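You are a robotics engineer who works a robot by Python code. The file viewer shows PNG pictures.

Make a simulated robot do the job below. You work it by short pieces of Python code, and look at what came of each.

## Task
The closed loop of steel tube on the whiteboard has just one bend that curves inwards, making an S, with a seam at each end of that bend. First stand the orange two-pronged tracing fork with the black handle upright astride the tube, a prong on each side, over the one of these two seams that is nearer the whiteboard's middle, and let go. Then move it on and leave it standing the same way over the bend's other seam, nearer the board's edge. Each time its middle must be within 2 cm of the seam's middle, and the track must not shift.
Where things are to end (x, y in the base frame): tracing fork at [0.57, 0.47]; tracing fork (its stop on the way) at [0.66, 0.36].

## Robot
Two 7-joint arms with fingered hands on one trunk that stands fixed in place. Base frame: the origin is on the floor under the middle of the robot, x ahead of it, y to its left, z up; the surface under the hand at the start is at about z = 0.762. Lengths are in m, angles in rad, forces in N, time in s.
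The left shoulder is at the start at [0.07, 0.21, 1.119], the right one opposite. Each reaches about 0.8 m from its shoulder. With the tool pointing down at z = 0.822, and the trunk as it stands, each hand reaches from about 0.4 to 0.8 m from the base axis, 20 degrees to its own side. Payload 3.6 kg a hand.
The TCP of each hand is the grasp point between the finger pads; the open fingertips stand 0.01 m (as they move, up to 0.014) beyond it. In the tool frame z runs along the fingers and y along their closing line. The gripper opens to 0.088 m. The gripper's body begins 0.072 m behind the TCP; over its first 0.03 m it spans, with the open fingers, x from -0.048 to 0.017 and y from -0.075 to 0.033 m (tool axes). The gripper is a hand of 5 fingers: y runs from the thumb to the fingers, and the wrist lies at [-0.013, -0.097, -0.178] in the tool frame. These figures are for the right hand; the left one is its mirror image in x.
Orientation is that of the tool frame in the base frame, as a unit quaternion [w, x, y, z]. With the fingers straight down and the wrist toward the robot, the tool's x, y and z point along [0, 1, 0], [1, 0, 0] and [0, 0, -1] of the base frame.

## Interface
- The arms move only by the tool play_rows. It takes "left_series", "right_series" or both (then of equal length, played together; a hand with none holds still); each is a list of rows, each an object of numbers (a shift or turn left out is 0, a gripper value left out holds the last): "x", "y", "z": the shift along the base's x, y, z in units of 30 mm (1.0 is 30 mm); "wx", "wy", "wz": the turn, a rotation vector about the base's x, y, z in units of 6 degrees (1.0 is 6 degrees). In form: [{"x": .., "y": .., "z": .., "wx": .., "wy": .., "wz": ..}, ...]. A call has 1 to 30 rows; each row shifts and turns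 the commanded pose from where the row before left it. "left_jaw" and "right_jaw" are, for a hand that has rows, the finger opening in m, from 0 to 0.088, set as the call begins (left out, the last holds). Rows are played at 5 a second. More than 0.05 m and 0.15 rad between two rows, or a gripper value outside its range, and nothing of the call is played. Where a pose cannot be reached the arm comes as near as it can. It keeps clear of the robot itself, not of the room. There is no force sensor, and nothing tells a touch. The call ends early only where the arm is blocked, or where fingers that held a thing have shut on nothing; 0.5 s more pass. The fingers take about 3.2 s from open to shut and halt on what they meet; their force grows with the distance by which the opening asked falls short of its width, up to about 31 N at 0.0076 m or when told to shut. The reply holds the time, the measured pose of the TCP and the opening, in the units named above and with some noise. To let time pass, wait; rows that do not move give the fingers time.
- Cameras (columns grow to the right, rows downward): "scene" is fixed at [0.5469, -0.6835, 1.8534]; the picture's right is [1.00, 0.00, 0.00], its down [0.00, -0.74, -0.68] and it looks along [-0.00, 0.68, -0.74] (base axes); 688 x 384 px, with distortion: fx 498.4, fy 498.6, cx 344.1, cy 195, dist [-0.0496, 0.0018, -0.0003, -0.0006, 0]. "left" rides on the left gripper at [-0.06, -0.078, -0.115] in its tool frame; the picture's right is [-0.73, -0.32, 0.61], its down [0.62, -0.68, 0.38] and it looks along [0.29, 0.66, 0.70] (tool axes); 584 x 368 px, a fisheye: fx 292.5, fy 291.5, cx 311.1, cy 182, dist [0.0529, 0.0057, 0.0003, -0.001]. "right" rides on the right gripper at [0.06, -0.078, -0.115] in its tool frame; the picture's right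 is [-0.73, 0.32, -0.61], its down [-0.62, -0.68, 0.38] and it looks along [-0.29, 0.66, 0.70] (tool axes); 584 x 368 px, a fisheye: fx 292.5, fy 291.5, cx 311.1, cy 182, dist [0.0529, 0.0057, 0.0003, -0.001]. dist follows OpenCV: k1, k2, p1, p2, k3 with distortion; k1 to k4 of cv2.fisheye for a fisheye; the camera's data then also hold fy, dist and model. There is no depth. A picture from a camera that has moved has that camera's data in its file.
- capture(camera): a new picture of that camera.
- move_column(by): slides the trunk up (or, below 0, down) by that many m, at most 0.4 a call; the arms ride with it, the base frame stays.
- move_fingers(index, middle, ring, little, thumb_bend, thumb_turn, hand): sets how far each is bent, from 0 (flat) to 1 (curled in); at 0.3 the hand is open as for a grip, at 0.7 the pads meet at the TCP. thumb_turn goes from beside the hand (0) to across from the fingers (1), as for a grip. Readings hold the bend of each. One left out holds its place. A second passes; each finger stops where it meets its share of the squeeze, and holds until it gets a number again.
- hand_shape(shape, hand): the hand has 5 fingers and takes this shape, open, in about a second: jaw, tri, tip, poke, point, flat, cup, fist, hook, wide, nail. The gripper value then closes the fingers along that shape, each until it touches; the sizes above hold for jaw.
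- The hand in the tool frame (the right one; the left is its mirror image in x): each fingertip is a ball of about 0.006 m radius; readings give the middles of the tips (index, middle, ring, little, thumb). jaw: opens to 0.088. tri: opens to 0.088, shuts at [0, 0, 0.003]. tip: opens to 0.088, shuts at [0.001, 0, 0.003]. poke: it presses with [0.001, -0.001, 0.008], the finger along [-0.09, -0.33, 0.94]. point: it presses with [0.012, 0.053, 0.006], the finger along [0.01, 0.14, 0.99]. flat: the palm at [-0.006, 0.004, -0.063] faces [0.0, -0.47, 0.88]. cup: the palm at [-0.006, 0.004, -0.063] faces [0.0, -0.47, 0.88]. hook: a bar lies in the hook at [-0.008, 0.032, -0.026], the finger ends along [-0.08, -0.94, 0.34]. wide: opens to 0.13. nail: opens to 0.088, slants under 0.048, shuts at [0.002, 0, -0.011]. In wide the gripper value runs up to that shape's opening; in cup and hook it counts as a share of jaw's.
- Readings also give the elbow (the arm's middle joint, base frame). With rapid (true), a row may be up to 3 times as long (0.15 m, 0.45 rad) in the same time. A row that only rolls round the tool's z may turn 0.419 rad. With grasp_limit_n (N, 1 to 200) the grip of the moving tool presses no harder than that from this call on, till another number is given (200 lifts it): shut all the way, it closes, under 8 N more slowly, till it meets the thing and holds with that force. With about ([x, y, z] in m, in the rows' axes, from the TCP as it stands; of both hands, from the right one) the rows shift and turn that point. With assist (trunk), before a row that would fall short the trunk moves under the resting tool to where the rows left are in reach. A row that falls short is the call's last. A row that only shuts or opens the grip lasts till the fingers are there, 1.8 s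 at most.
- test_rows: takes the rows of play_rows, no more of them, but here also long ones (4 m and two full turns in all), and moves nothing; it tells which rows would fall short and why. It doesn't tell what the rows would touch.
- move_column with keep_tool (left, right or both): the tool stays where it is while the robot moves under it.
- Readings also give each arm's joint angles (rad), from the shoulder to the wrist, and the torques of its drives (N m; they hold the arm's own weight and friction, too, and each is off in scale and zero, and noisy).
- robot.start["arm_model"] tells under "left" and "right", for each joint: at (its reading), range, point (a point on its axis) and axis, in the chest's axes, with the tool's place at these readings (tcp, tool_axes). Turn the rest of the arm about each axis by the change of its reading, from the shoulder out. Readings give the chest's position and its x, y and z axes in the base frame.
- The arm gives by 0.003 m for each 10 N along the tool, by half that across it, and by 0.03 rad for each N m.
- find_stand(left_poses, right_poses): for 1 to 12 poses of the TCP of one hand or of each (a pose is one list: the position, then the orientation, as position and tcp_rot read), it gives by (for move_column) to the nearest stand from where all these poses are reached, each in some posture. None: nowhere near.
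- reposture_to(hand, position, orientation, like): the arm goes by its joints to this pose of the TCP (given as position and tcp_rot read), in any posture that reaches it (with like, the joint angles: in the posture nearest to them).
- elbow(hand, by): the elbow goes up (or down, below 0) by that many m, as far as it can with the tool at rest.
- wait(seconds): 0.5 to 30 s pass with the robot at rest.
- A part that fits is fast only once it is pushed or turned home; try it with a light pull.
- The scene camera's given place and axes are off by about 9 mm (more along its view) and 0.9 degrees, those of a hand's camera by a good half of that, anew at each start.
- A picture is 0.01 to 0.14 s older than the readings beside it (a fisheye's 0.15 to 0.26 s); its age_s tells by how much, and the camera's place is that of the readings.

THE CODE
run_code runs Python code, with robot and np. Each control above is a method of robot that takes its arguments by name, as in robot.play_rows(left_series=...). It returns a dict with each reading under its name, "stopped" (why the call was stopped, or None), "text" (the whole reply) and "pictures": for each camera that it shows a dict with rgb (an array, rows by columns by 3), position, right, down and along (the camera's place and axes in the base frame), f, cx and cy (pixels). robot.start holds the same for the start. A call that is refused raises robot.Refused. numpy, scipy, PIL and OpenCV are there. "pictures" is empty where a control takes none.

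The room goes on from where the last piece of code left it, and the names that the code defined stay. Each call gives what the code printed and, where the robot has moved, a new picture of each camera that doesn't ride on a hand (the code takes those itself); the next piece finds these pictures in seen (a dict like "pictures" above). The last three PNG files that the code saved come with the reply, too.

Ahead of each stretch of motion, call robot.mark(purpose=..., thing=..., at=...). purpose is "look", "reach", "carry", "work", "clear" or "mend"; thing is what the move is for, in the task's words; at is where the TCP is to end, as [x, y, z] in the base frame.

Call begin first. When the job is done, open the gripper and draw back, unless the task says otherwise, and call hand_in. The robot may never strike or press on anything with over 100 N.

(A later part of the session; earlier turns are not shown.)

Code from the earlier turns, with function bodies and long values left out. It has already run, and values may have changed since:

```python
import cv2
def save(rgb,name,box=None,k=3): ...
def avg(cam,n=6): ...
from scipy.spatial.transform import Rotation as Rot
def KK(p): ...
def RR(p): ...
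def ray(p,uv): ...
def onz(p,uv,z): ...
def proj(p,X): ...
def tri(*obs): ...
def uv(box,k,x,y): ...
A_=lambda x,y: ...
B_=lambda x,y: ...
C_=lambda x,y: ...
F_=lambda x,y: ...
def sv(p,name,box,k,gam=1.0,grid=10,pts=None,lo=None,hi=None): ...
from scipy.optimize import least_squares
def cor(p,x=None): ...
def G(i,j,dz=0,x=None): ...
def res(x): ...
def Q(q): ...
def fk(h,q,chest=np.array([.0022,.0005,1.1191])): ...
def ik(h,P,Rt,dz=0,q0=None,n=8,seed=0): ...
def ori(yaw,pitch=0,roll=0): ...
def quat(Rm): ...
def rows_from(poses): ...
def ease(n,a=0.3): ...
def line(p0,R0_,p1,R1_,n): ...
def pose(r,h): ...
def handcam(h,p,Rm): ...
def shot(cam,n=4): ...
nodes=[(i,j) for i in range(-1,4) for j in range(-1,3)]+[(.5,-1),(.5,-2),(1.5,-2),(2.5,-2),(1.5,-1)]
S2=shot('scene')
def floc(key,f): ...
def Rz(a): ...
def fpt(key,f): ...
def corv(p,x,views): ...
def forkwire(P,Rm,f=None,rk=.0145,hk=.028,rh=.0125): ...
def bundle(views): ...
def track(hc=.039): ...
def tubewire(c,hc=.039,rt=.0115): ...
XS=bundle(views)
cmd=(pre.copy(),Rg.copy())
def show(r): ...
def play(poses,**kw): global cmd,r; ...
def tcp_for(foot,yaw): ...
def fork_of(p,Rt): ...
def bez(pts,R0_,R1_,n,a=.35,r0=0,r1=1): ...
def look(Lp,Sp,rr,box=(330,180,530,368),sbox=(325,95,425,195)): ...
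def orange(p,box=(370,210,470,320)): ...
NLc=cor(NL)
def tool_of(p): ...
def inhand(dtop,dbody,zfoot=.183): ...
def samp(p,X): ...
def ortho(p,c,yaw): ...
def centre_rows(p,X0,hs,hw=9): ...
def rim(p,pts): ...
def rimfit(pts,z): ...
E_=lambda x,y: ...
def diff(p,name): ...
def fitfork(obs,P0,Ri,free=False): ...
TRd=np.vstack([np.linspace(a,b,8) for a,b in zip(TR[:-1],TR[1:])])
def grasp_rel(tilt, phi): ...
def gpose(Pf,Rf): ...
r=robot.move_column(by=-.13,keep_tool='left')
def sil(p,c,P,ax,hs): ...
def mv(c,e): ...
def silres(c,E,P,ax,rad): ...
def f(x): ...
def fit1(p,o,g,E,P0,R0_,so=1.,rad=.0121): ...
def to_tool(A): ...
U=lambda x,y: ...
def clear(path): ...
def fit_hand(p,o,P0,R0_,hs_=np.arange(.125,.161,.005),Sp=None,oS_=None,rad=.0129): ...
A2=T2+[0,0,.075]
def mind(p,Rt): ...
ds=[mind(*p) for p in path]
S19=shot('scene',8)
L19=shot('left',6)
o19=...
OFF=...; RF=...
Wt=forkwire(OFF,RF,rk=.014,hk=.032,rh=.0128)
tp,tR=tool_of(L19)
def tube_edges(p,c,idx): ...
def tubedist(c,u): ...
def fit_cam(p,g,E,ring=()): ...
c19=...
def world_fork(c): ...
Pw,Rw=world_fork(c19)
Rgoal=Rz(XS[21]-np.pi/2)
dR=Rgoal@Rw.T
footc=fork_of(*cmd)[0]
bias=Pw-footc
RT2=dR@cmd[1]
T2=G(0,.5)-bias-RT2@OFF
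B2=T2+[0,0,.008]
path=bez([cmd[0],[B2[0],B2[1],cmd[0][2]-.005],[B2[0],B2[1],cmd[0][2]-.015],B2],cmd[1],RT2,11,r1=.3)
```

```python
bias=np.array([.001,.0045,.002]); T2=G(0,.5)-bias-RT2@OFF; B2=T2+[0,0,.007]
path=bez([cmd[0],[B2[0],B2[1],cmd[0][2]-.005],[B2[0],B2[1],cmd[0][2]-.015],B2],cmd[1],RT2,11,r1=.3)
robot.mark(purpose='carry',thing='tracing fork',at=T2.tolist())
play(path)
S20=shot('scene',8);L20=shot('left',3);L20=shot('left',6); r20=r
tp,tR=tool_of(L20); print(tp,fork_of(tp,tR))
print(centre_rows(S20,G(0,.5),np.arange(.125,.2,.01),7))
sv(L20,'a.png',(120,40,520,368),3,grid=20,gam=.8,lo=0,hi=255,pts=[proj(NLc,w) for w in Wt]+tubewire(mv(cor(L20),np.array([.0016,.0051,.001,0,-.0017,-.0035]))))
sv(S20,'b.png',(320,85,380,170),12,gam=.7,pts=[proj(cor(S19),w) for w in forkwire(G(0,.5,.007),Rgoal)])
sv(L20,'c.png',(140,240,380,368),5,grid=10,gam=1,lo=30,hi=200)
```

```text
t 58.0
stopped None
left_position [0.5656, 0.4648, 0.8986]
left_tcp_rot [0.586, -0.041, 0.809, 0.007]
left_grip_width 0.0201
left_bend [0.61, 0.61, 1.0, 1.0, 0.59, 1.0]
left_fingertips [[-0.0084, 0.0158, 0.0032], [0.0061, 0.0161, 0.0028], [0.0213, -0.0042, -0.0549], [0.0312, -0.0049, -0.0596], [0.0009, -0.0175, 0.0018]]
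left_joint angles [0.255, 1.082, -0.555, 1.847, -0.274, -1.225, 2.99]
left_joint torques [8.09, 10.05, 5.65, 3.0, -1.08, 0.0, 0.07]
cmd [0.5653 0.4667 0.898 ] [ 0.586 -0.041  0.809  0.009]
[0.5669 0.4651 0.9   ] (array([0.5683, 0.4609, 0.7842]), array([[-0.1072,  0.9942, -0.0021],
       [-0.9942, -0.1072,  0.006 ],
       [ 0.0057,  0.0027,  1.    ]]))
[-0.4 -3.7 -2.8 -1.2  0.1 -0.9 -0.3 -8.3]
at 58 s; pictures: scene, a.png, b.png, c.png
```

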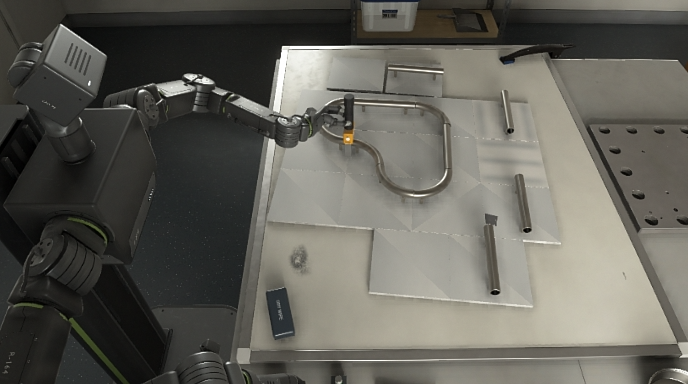

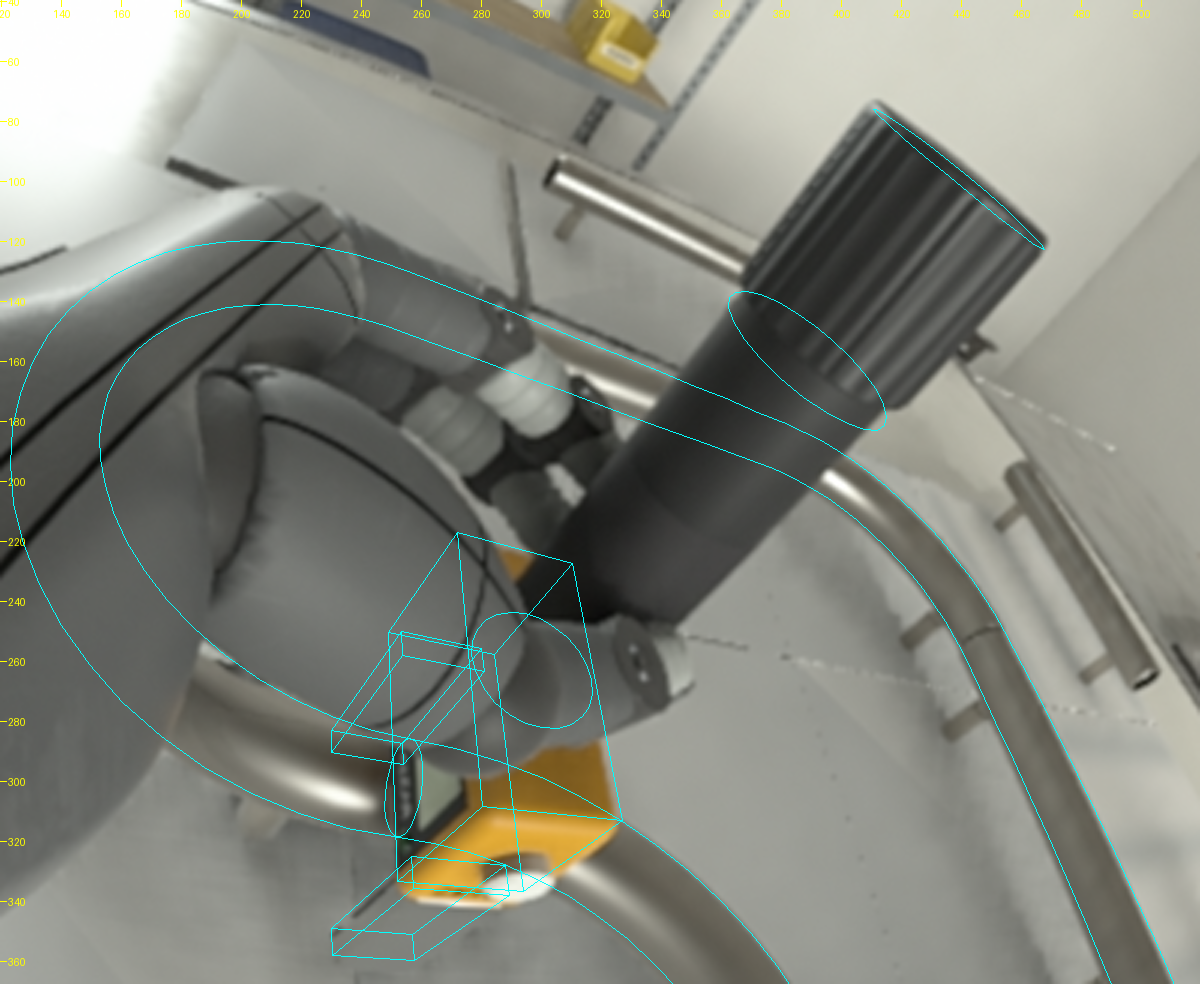

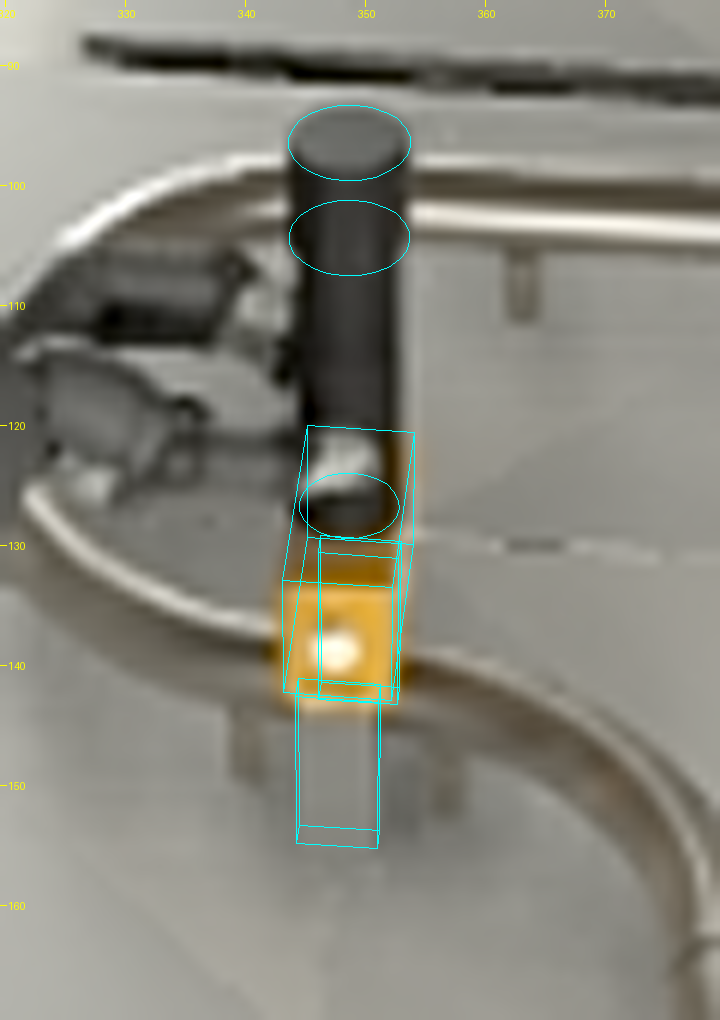

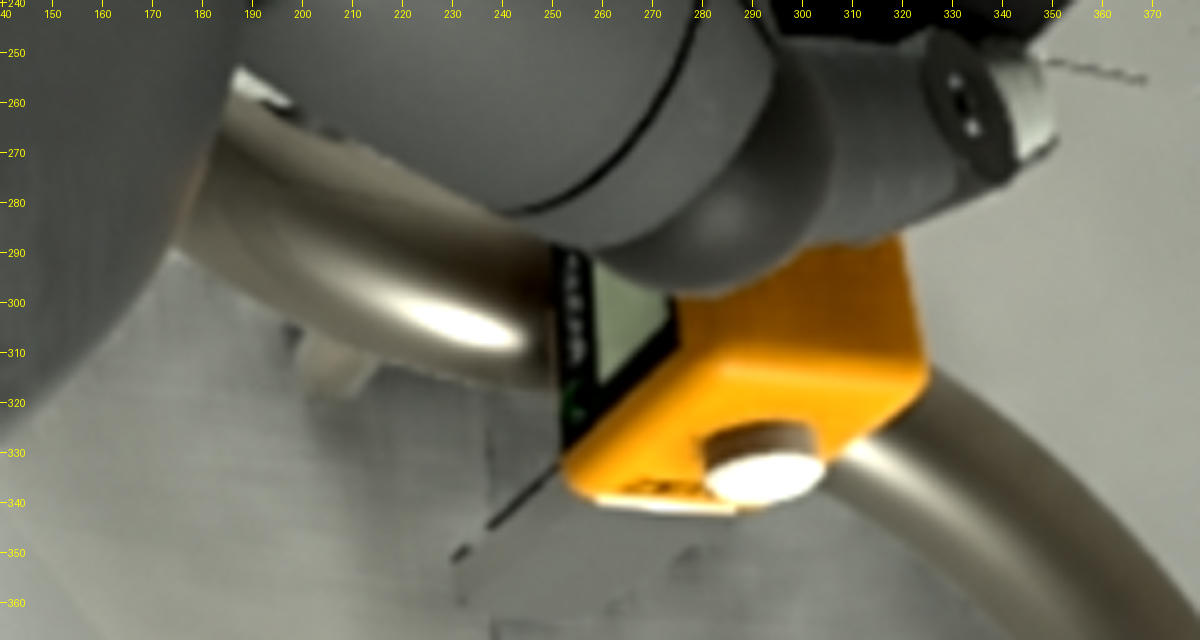

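```python
Rn=Rot.from_euler('x',1.1,degrees=True).as_matrix()@cmd[1]; P=cmd[0]+[0,.0005,-.0075]
robot.mark(purpose='carry',thing='tracing fork',at=P.tolist())
play(bez([cmd[0],P],cmd[1],Rn,5,r1=.5))
S21=shot('scene',8);L21=shot('left',3);L21=shot('left',6); r21=r
tp,tR=tool_of(L21); print(tp,fork_of(tp,tR))
sv(L21,'a.png',(120,40,520,368),3,grid=20,gam=.8,lo=0,hi=255,pts=[proj(NLc,w) for w in Wt]+tubewire(mv(cor(L21),np.array([.0016,.0051,.001,0,-.0017,-.0035]))))
sv(S21,'b.png',(320,85,380,170),12,gam=.7,pts=[proj(cor(S19),w) for w in forkwire(G(0,.5,.001),Rgoal)])
sv(L21,'c.png',(140,240,380,368),5,grid=10,gam=1,lo=30,hi=200)
```

```text
t 59.4
stopped None
left_position [0.5663, 0.4647, 0.8921]
left_tcp_rot [0.586, -0.035, 0.809, 0.016]
left_grip_width 0.0201
left_bend [0.61, 0.61, 1.0, 1.0, 0.6, 1.0]
left_fingertips [[-0.008, 0.0149, 0.0022], [0.0061, 0.0161, 0.0028], [0.0213, -0.0042, -0.0549], [0.0312, -0.0049, -0.0596], [0.0009, -0.0189, 0.0017]]
left_joint angles [0.161, 0.976, -0.407, 1.822, -0.349, -1.182, 2.887]
left_joint torques [6.95, 9.35, 4.88, 3.34, -0.78, 0.15, 0.01]
cmd [0.5653 0.4672 0.8905] [ 0.586 -0.035  0.809  0.017]
[0.5669 0.4665 0.8928] (array([0.5681, 0.4646, 0.777 ]), array([[-0.1076,  0.9942,  0.0001],
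       [-0.9941, -0.1076, -0.0142],
       [-0.0141, -0.0016,  0.9999]]))
at 59 s; pictures: scene, a.png, b.png, c.png
```

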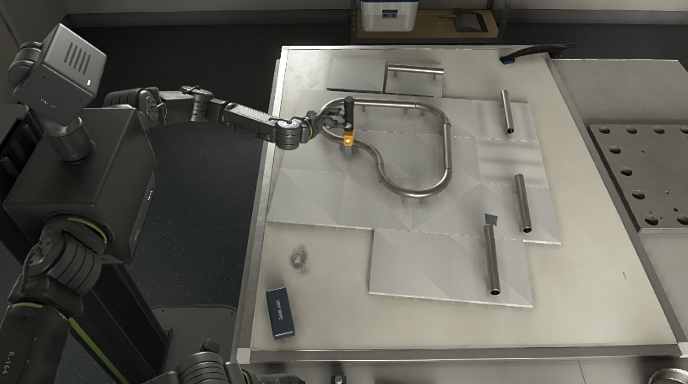

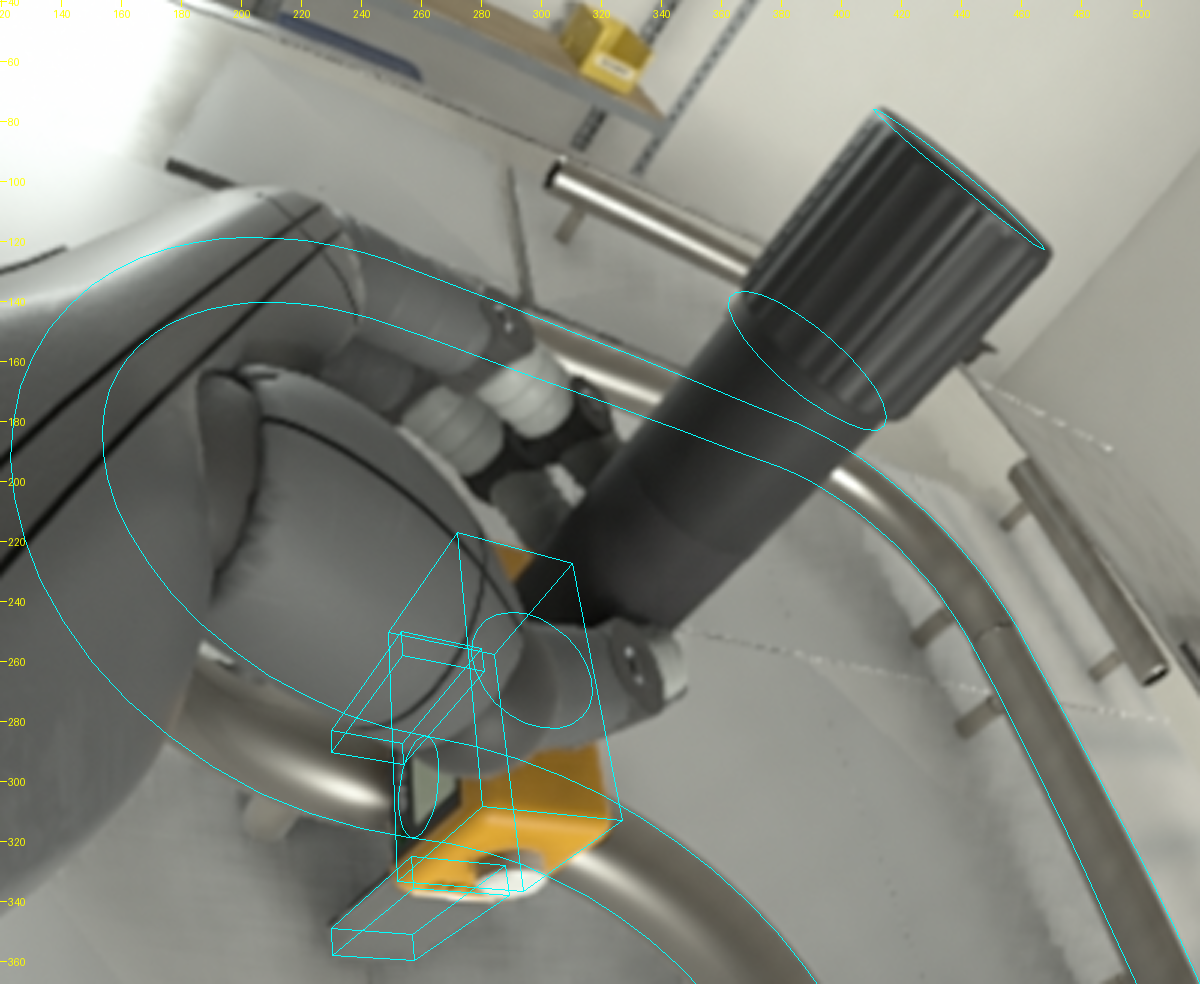

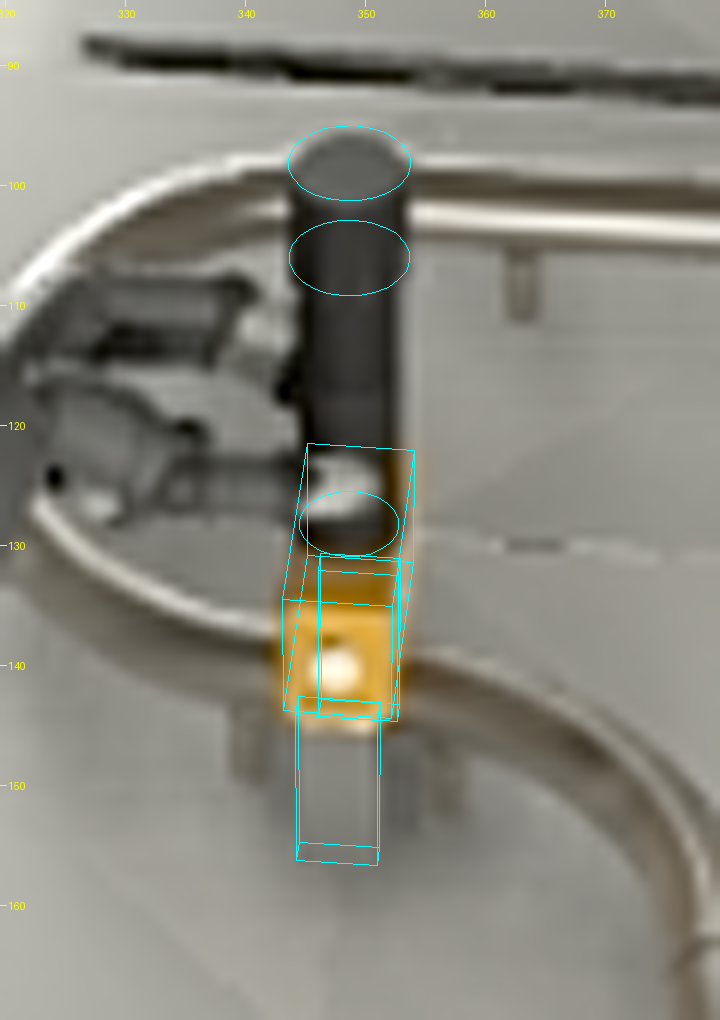

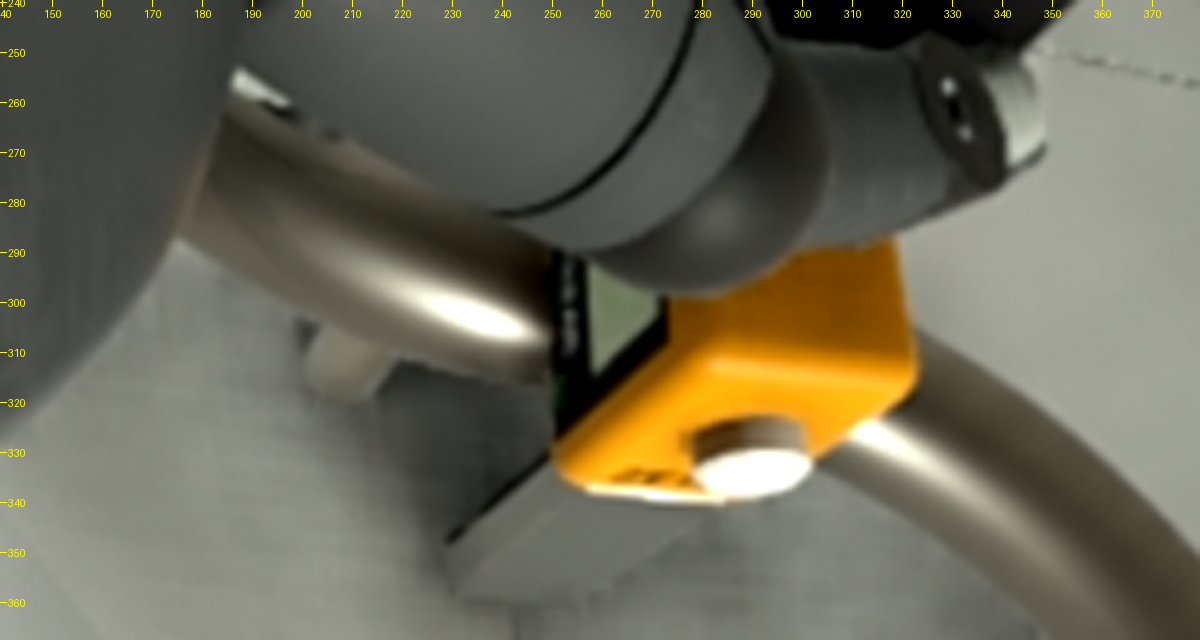

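```python
robot.mark(purpose='clear',thing='tracing fork',at=cmd[0].tolist())
play([cmd]*7,left_jaw=.065)
S22=shot('scene',8);L22=shot('left',3);L22=shot('left',6); r22=r
print(tool_of(L22)[0])
sv(L22,'a.png',(120,40,520,368),3,grid=20,gam=.8,lo=0,hi=255,pts=[proj(NLc,w) for w in Wt])
sv(S22,'b.png',(320,85,380,170),12,gam=.7,pts=[proj(cor(S19),w) for w in forkwire(G(0,.5,.001),Rgoal)])
zt=cmd[1][:,2]; END=cmd[0]-zt*.12+[0,-.01,.05]
back=bez([cmd[0],cmd[0]-zt*.07,END],cmd[1],cmd[1],9)
print(END,robot.test_rows(left_series=rows_from(back))['text'])
```

```text
t 62.0
stopped None
left_position [0.5668, 0.4649, 0.8908]
left_tcp_rot [0.586, -0.035, 0.809, 0.016]
left_grip_width 0.0663
left_bend [0.41, 0.4, 0.95, 0.96, 0.39, 0.99]
left_fingertips [[-0.0066, 0.0374, 0.0041], [0.0072, 0.0379, 0.0032], [0.0212, -0.0057, -0.0458], [0.0309, -0.0063, -0.0514], [-0.0001, -0.0389, 0.0037]]
left_joint angles [0.161, 0.972, -0.407, 1.82, -0.353, -1.182, 2.887]
left_joint torques [7.02, 9.74, 4.6, 3.4, -0.56, 0.02, 0.04]
cmd [0.5653 0.4672 0.8905] [ 0.586 -0.035  0.809  0.017]
[0.5662 0.4653 0.8918]
[0.4516 0.449  0.978 ] every row is in reach
left fingertips at the last pose, as now bent (base frame): [[0.455, 0.486, 0.983], [0.45, 0.486, 0.97], [0.402, 0.438, 0.973], [0.395, 0.436, 0.965], [0.458, 0.409, 0.978]]
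at 62 s; pictures: scene, a.png, b.png
```

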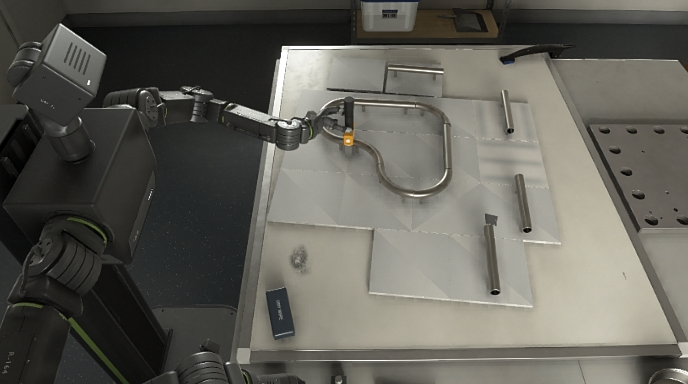

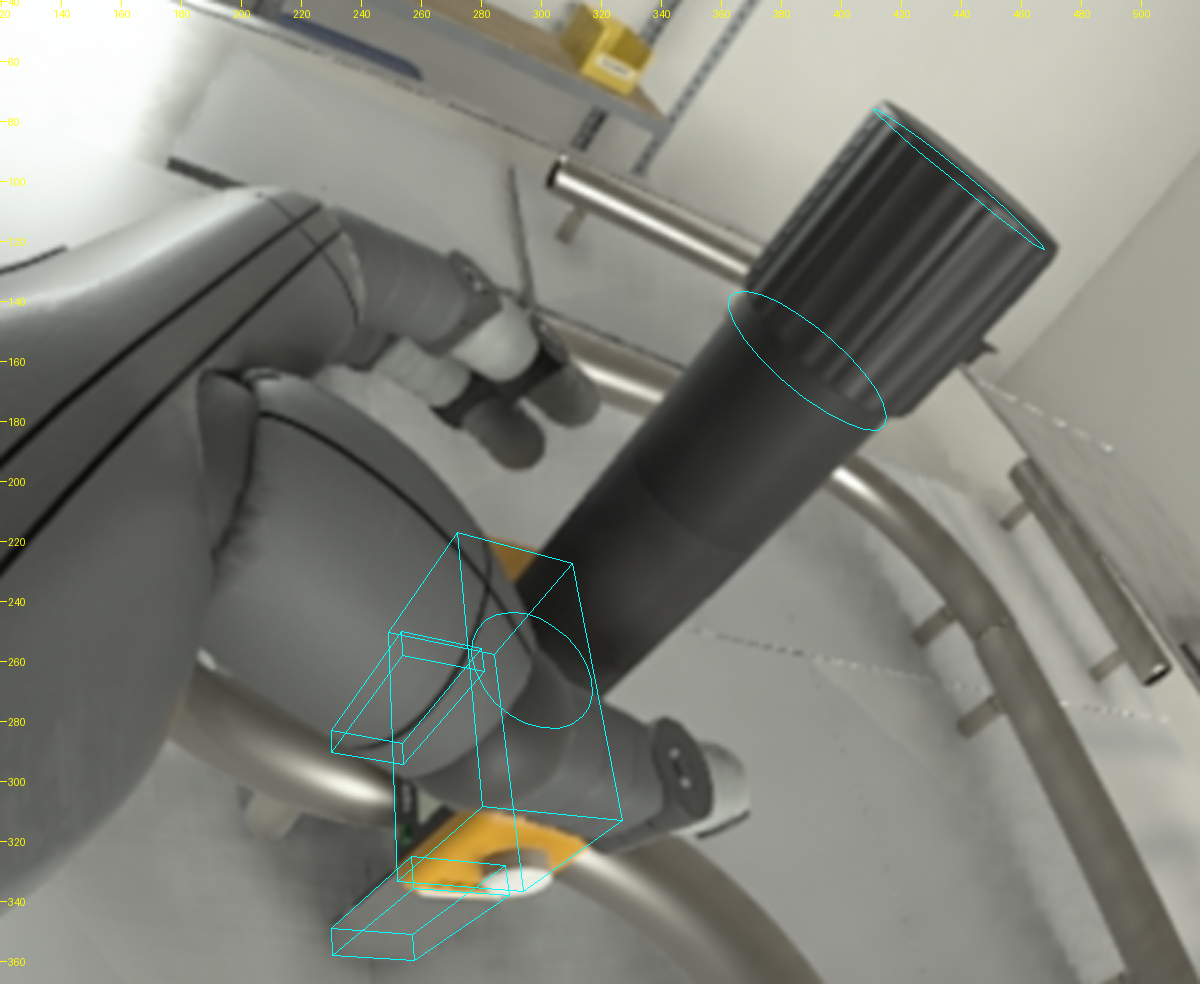

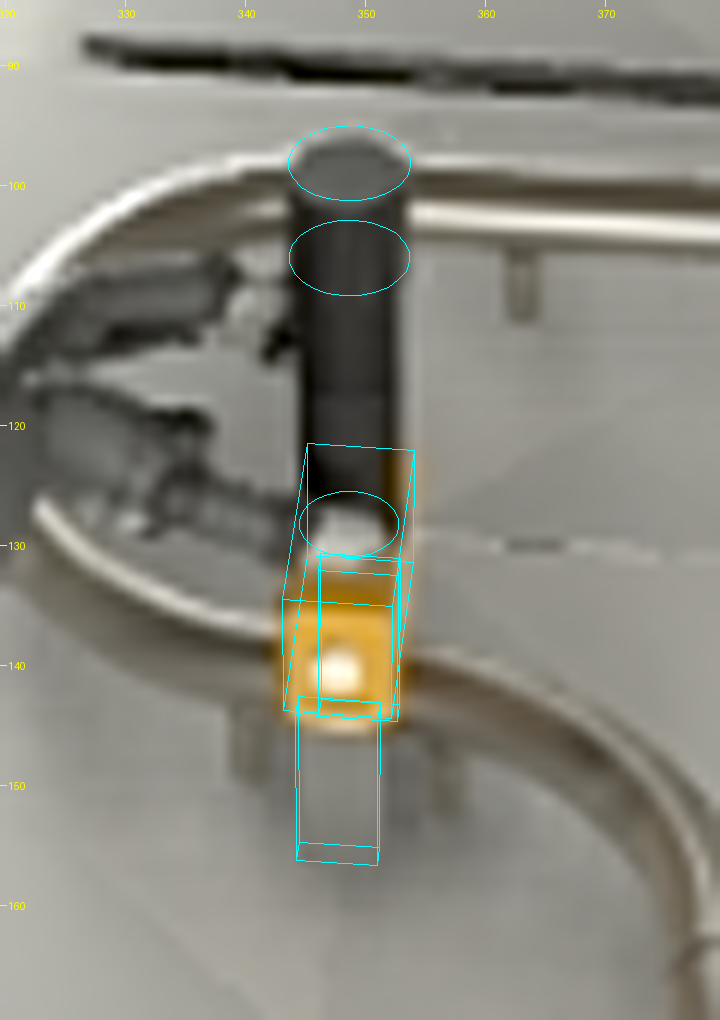

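```python
robot.mark(purpose='clear',thing='tracing fork',at=END.tolist())
play(back,left_jaw=.088)
S23=shot('scene',10);L23=shot('left',3);L23=shot('left',6)
Wg=forkwire(G(0,.5,.001),Rgoal,rk=.014,hk=.032)
c23=mv(cor(L23),np.array([.001,.005,.001,0,-.0017,-.0035]))
sv(L23,'a.png',(200,100,584,368),3,grid=20,gam=.8,lo=0,hi=255,pts=[proj(c23,w) for w in Wg])
sv(S23,'b.png',(305,75,465,215),7,gam=.7,pts=[proj(cor(S23),w) for w in Wg])
diff(S23,'c.png')
def shift(box):
    a=S2['rgb'].mean(2)[box[1]:box[3],box[0]:box[2]].astype(np.float32);b=S23['rgb'].mean(2)[box[1]:box[3],box[0]:box[2]].astype(np.float32)
    return cv2.findTransformECC(a,b,np.eye(2,3,dtype=np.float32),cv2.MOTION_TRANSLATION)[1][:,2]
for b in [(360,140,400,190),(400,165,455,205),(410,95,455,135),(310,120,340,150),(480,210,540,310),(495,85,520,140),(510,170,565,245),(260,280,300,342)]: print(b,shift(b))
```

```text
t 64.9
stopped None
left_position [0.4513, 0.4465, 0.9785]
left_tcp_rot [0.586, -0.035, 0.809, 0.016]
left_grip_width 0.0824
left_bend [0.3, 0.3, 0.95, 0.96, 0.34, 0.98]
left_fingertips [[-0.0072, 0.049, 0.0021], [0.0066, 0.0497, 0.0029], [0.0212, -0.0057, -0.0458], [0.0309, -0.0063, -0.0514], [-0.0005, -0.0501, 0.0012]]
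left_joint angles [-0.311, 0.693, 0.288, 2.386, -0.262, -1.295, 2.365]
left_joint torques [2.63, 7.63, 3.04, 3.93, -0.43, 0.45, 0.0]
cmd [0.4516 0.449  0.978 ] [ 0.586 -0.035  0.809  0.017]
(360, 140, 400, 190) [-0.0016  0.2342]
(400, 165, 455, 205) [-0.0112 -0.0099]
(410, 95, 455, 135) [-0.0057  0.0026]
(310, 120, 340, 150) [0.0228 0.0344]
(480, 210, 540, 310) [-0.0239 -0.0023]
(495, 85, 520, 140) [-0.0016  0.0113]
(510, 170, 565, 245) [ 0.016  -0.0074]
(260, 280, 300, 342) [-0.0254 -0.1971]
at 65 s; pictures: scene, a.png, b.png, c.png
```

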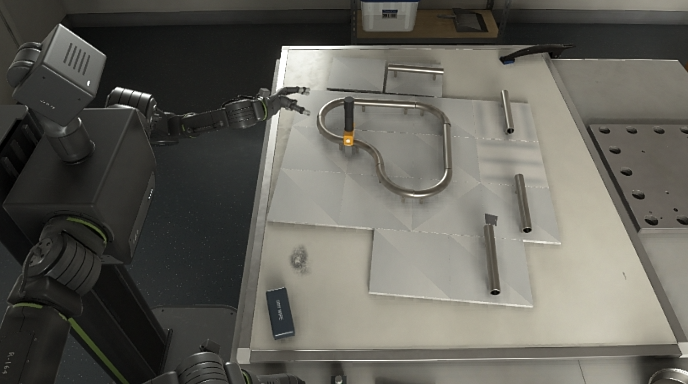

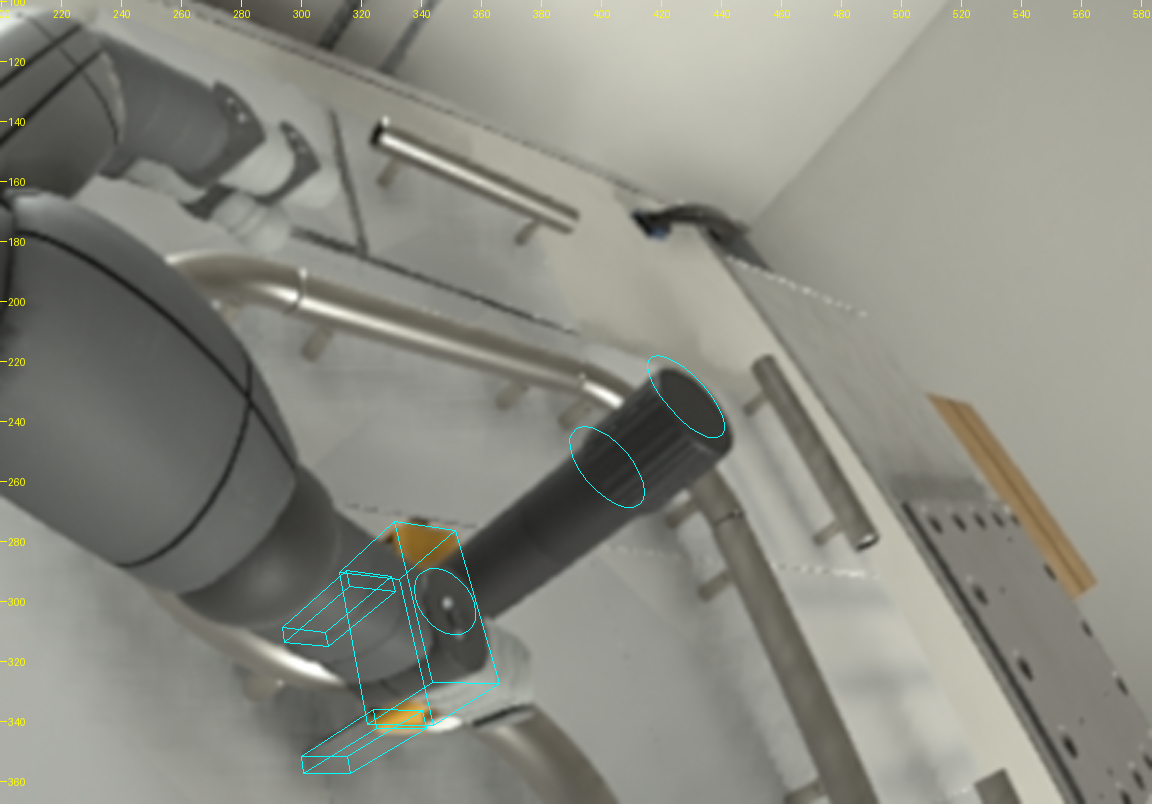

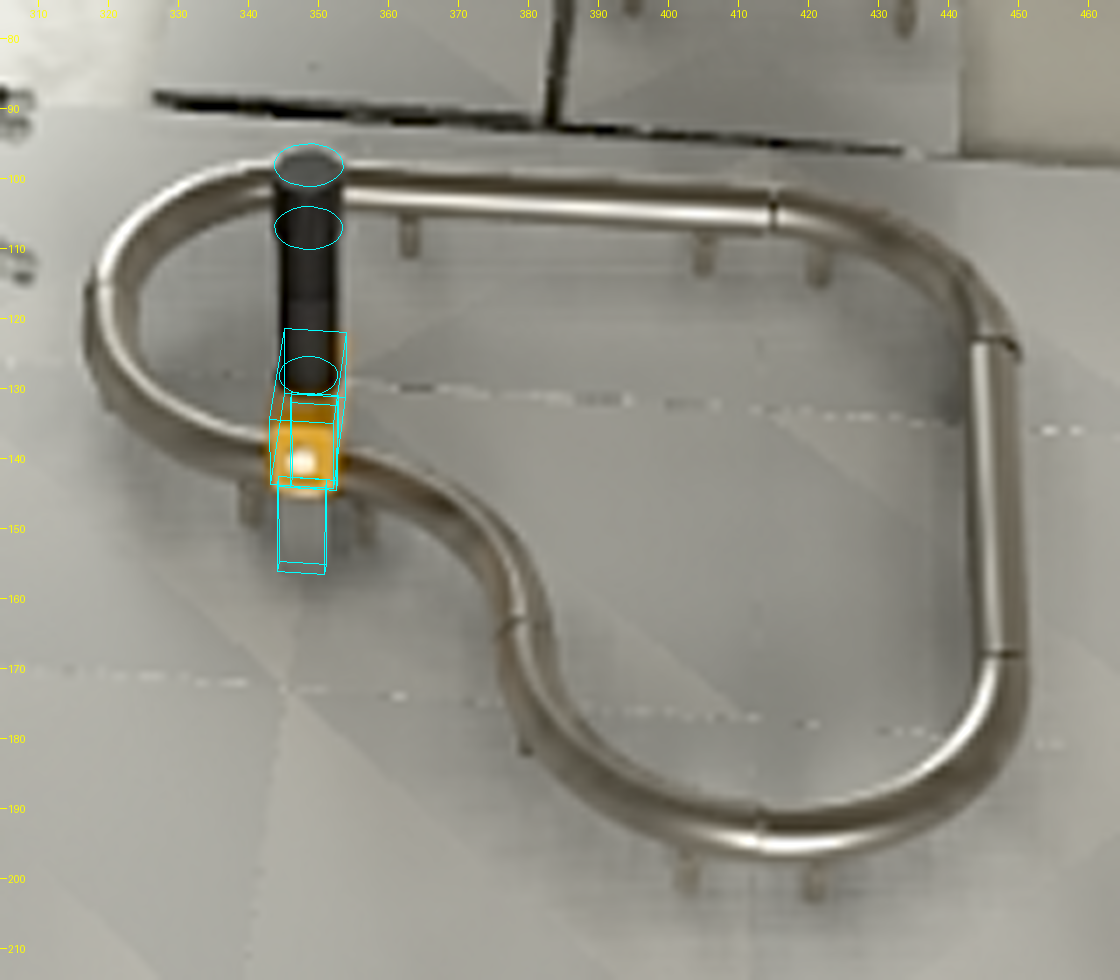

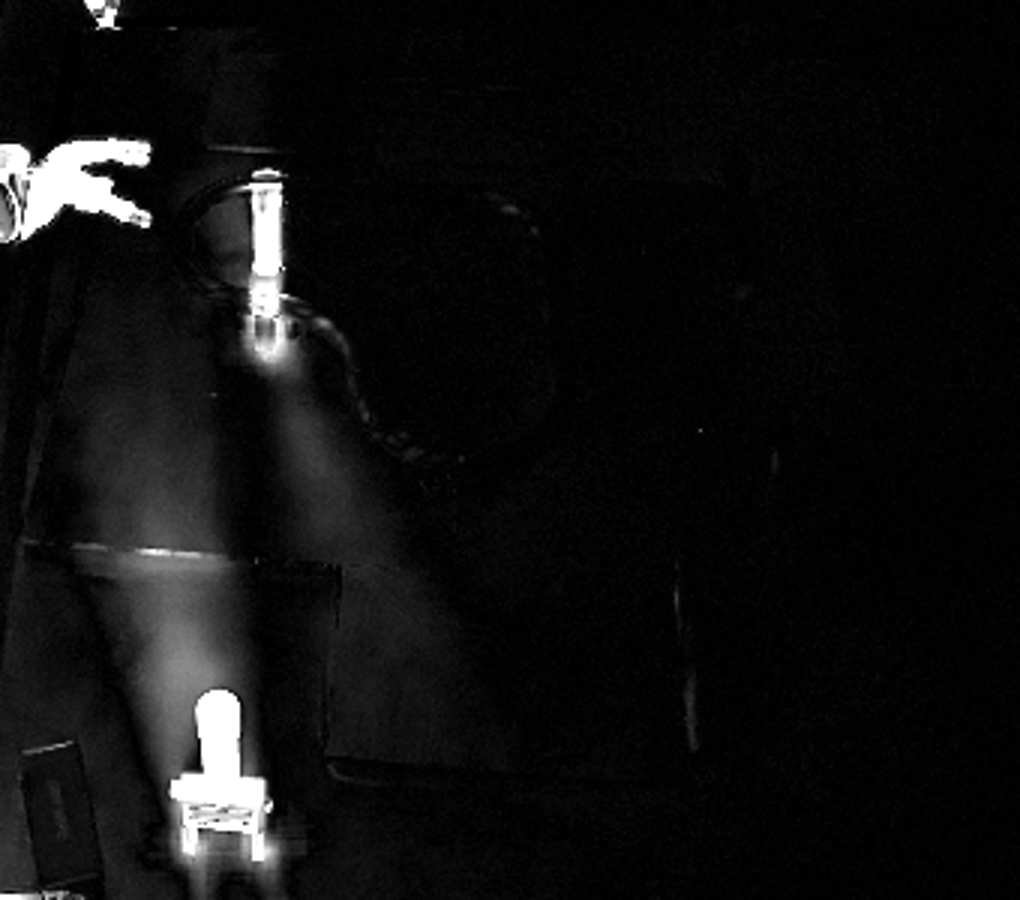

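Request:
hand_in()

```text
Handed in.
```

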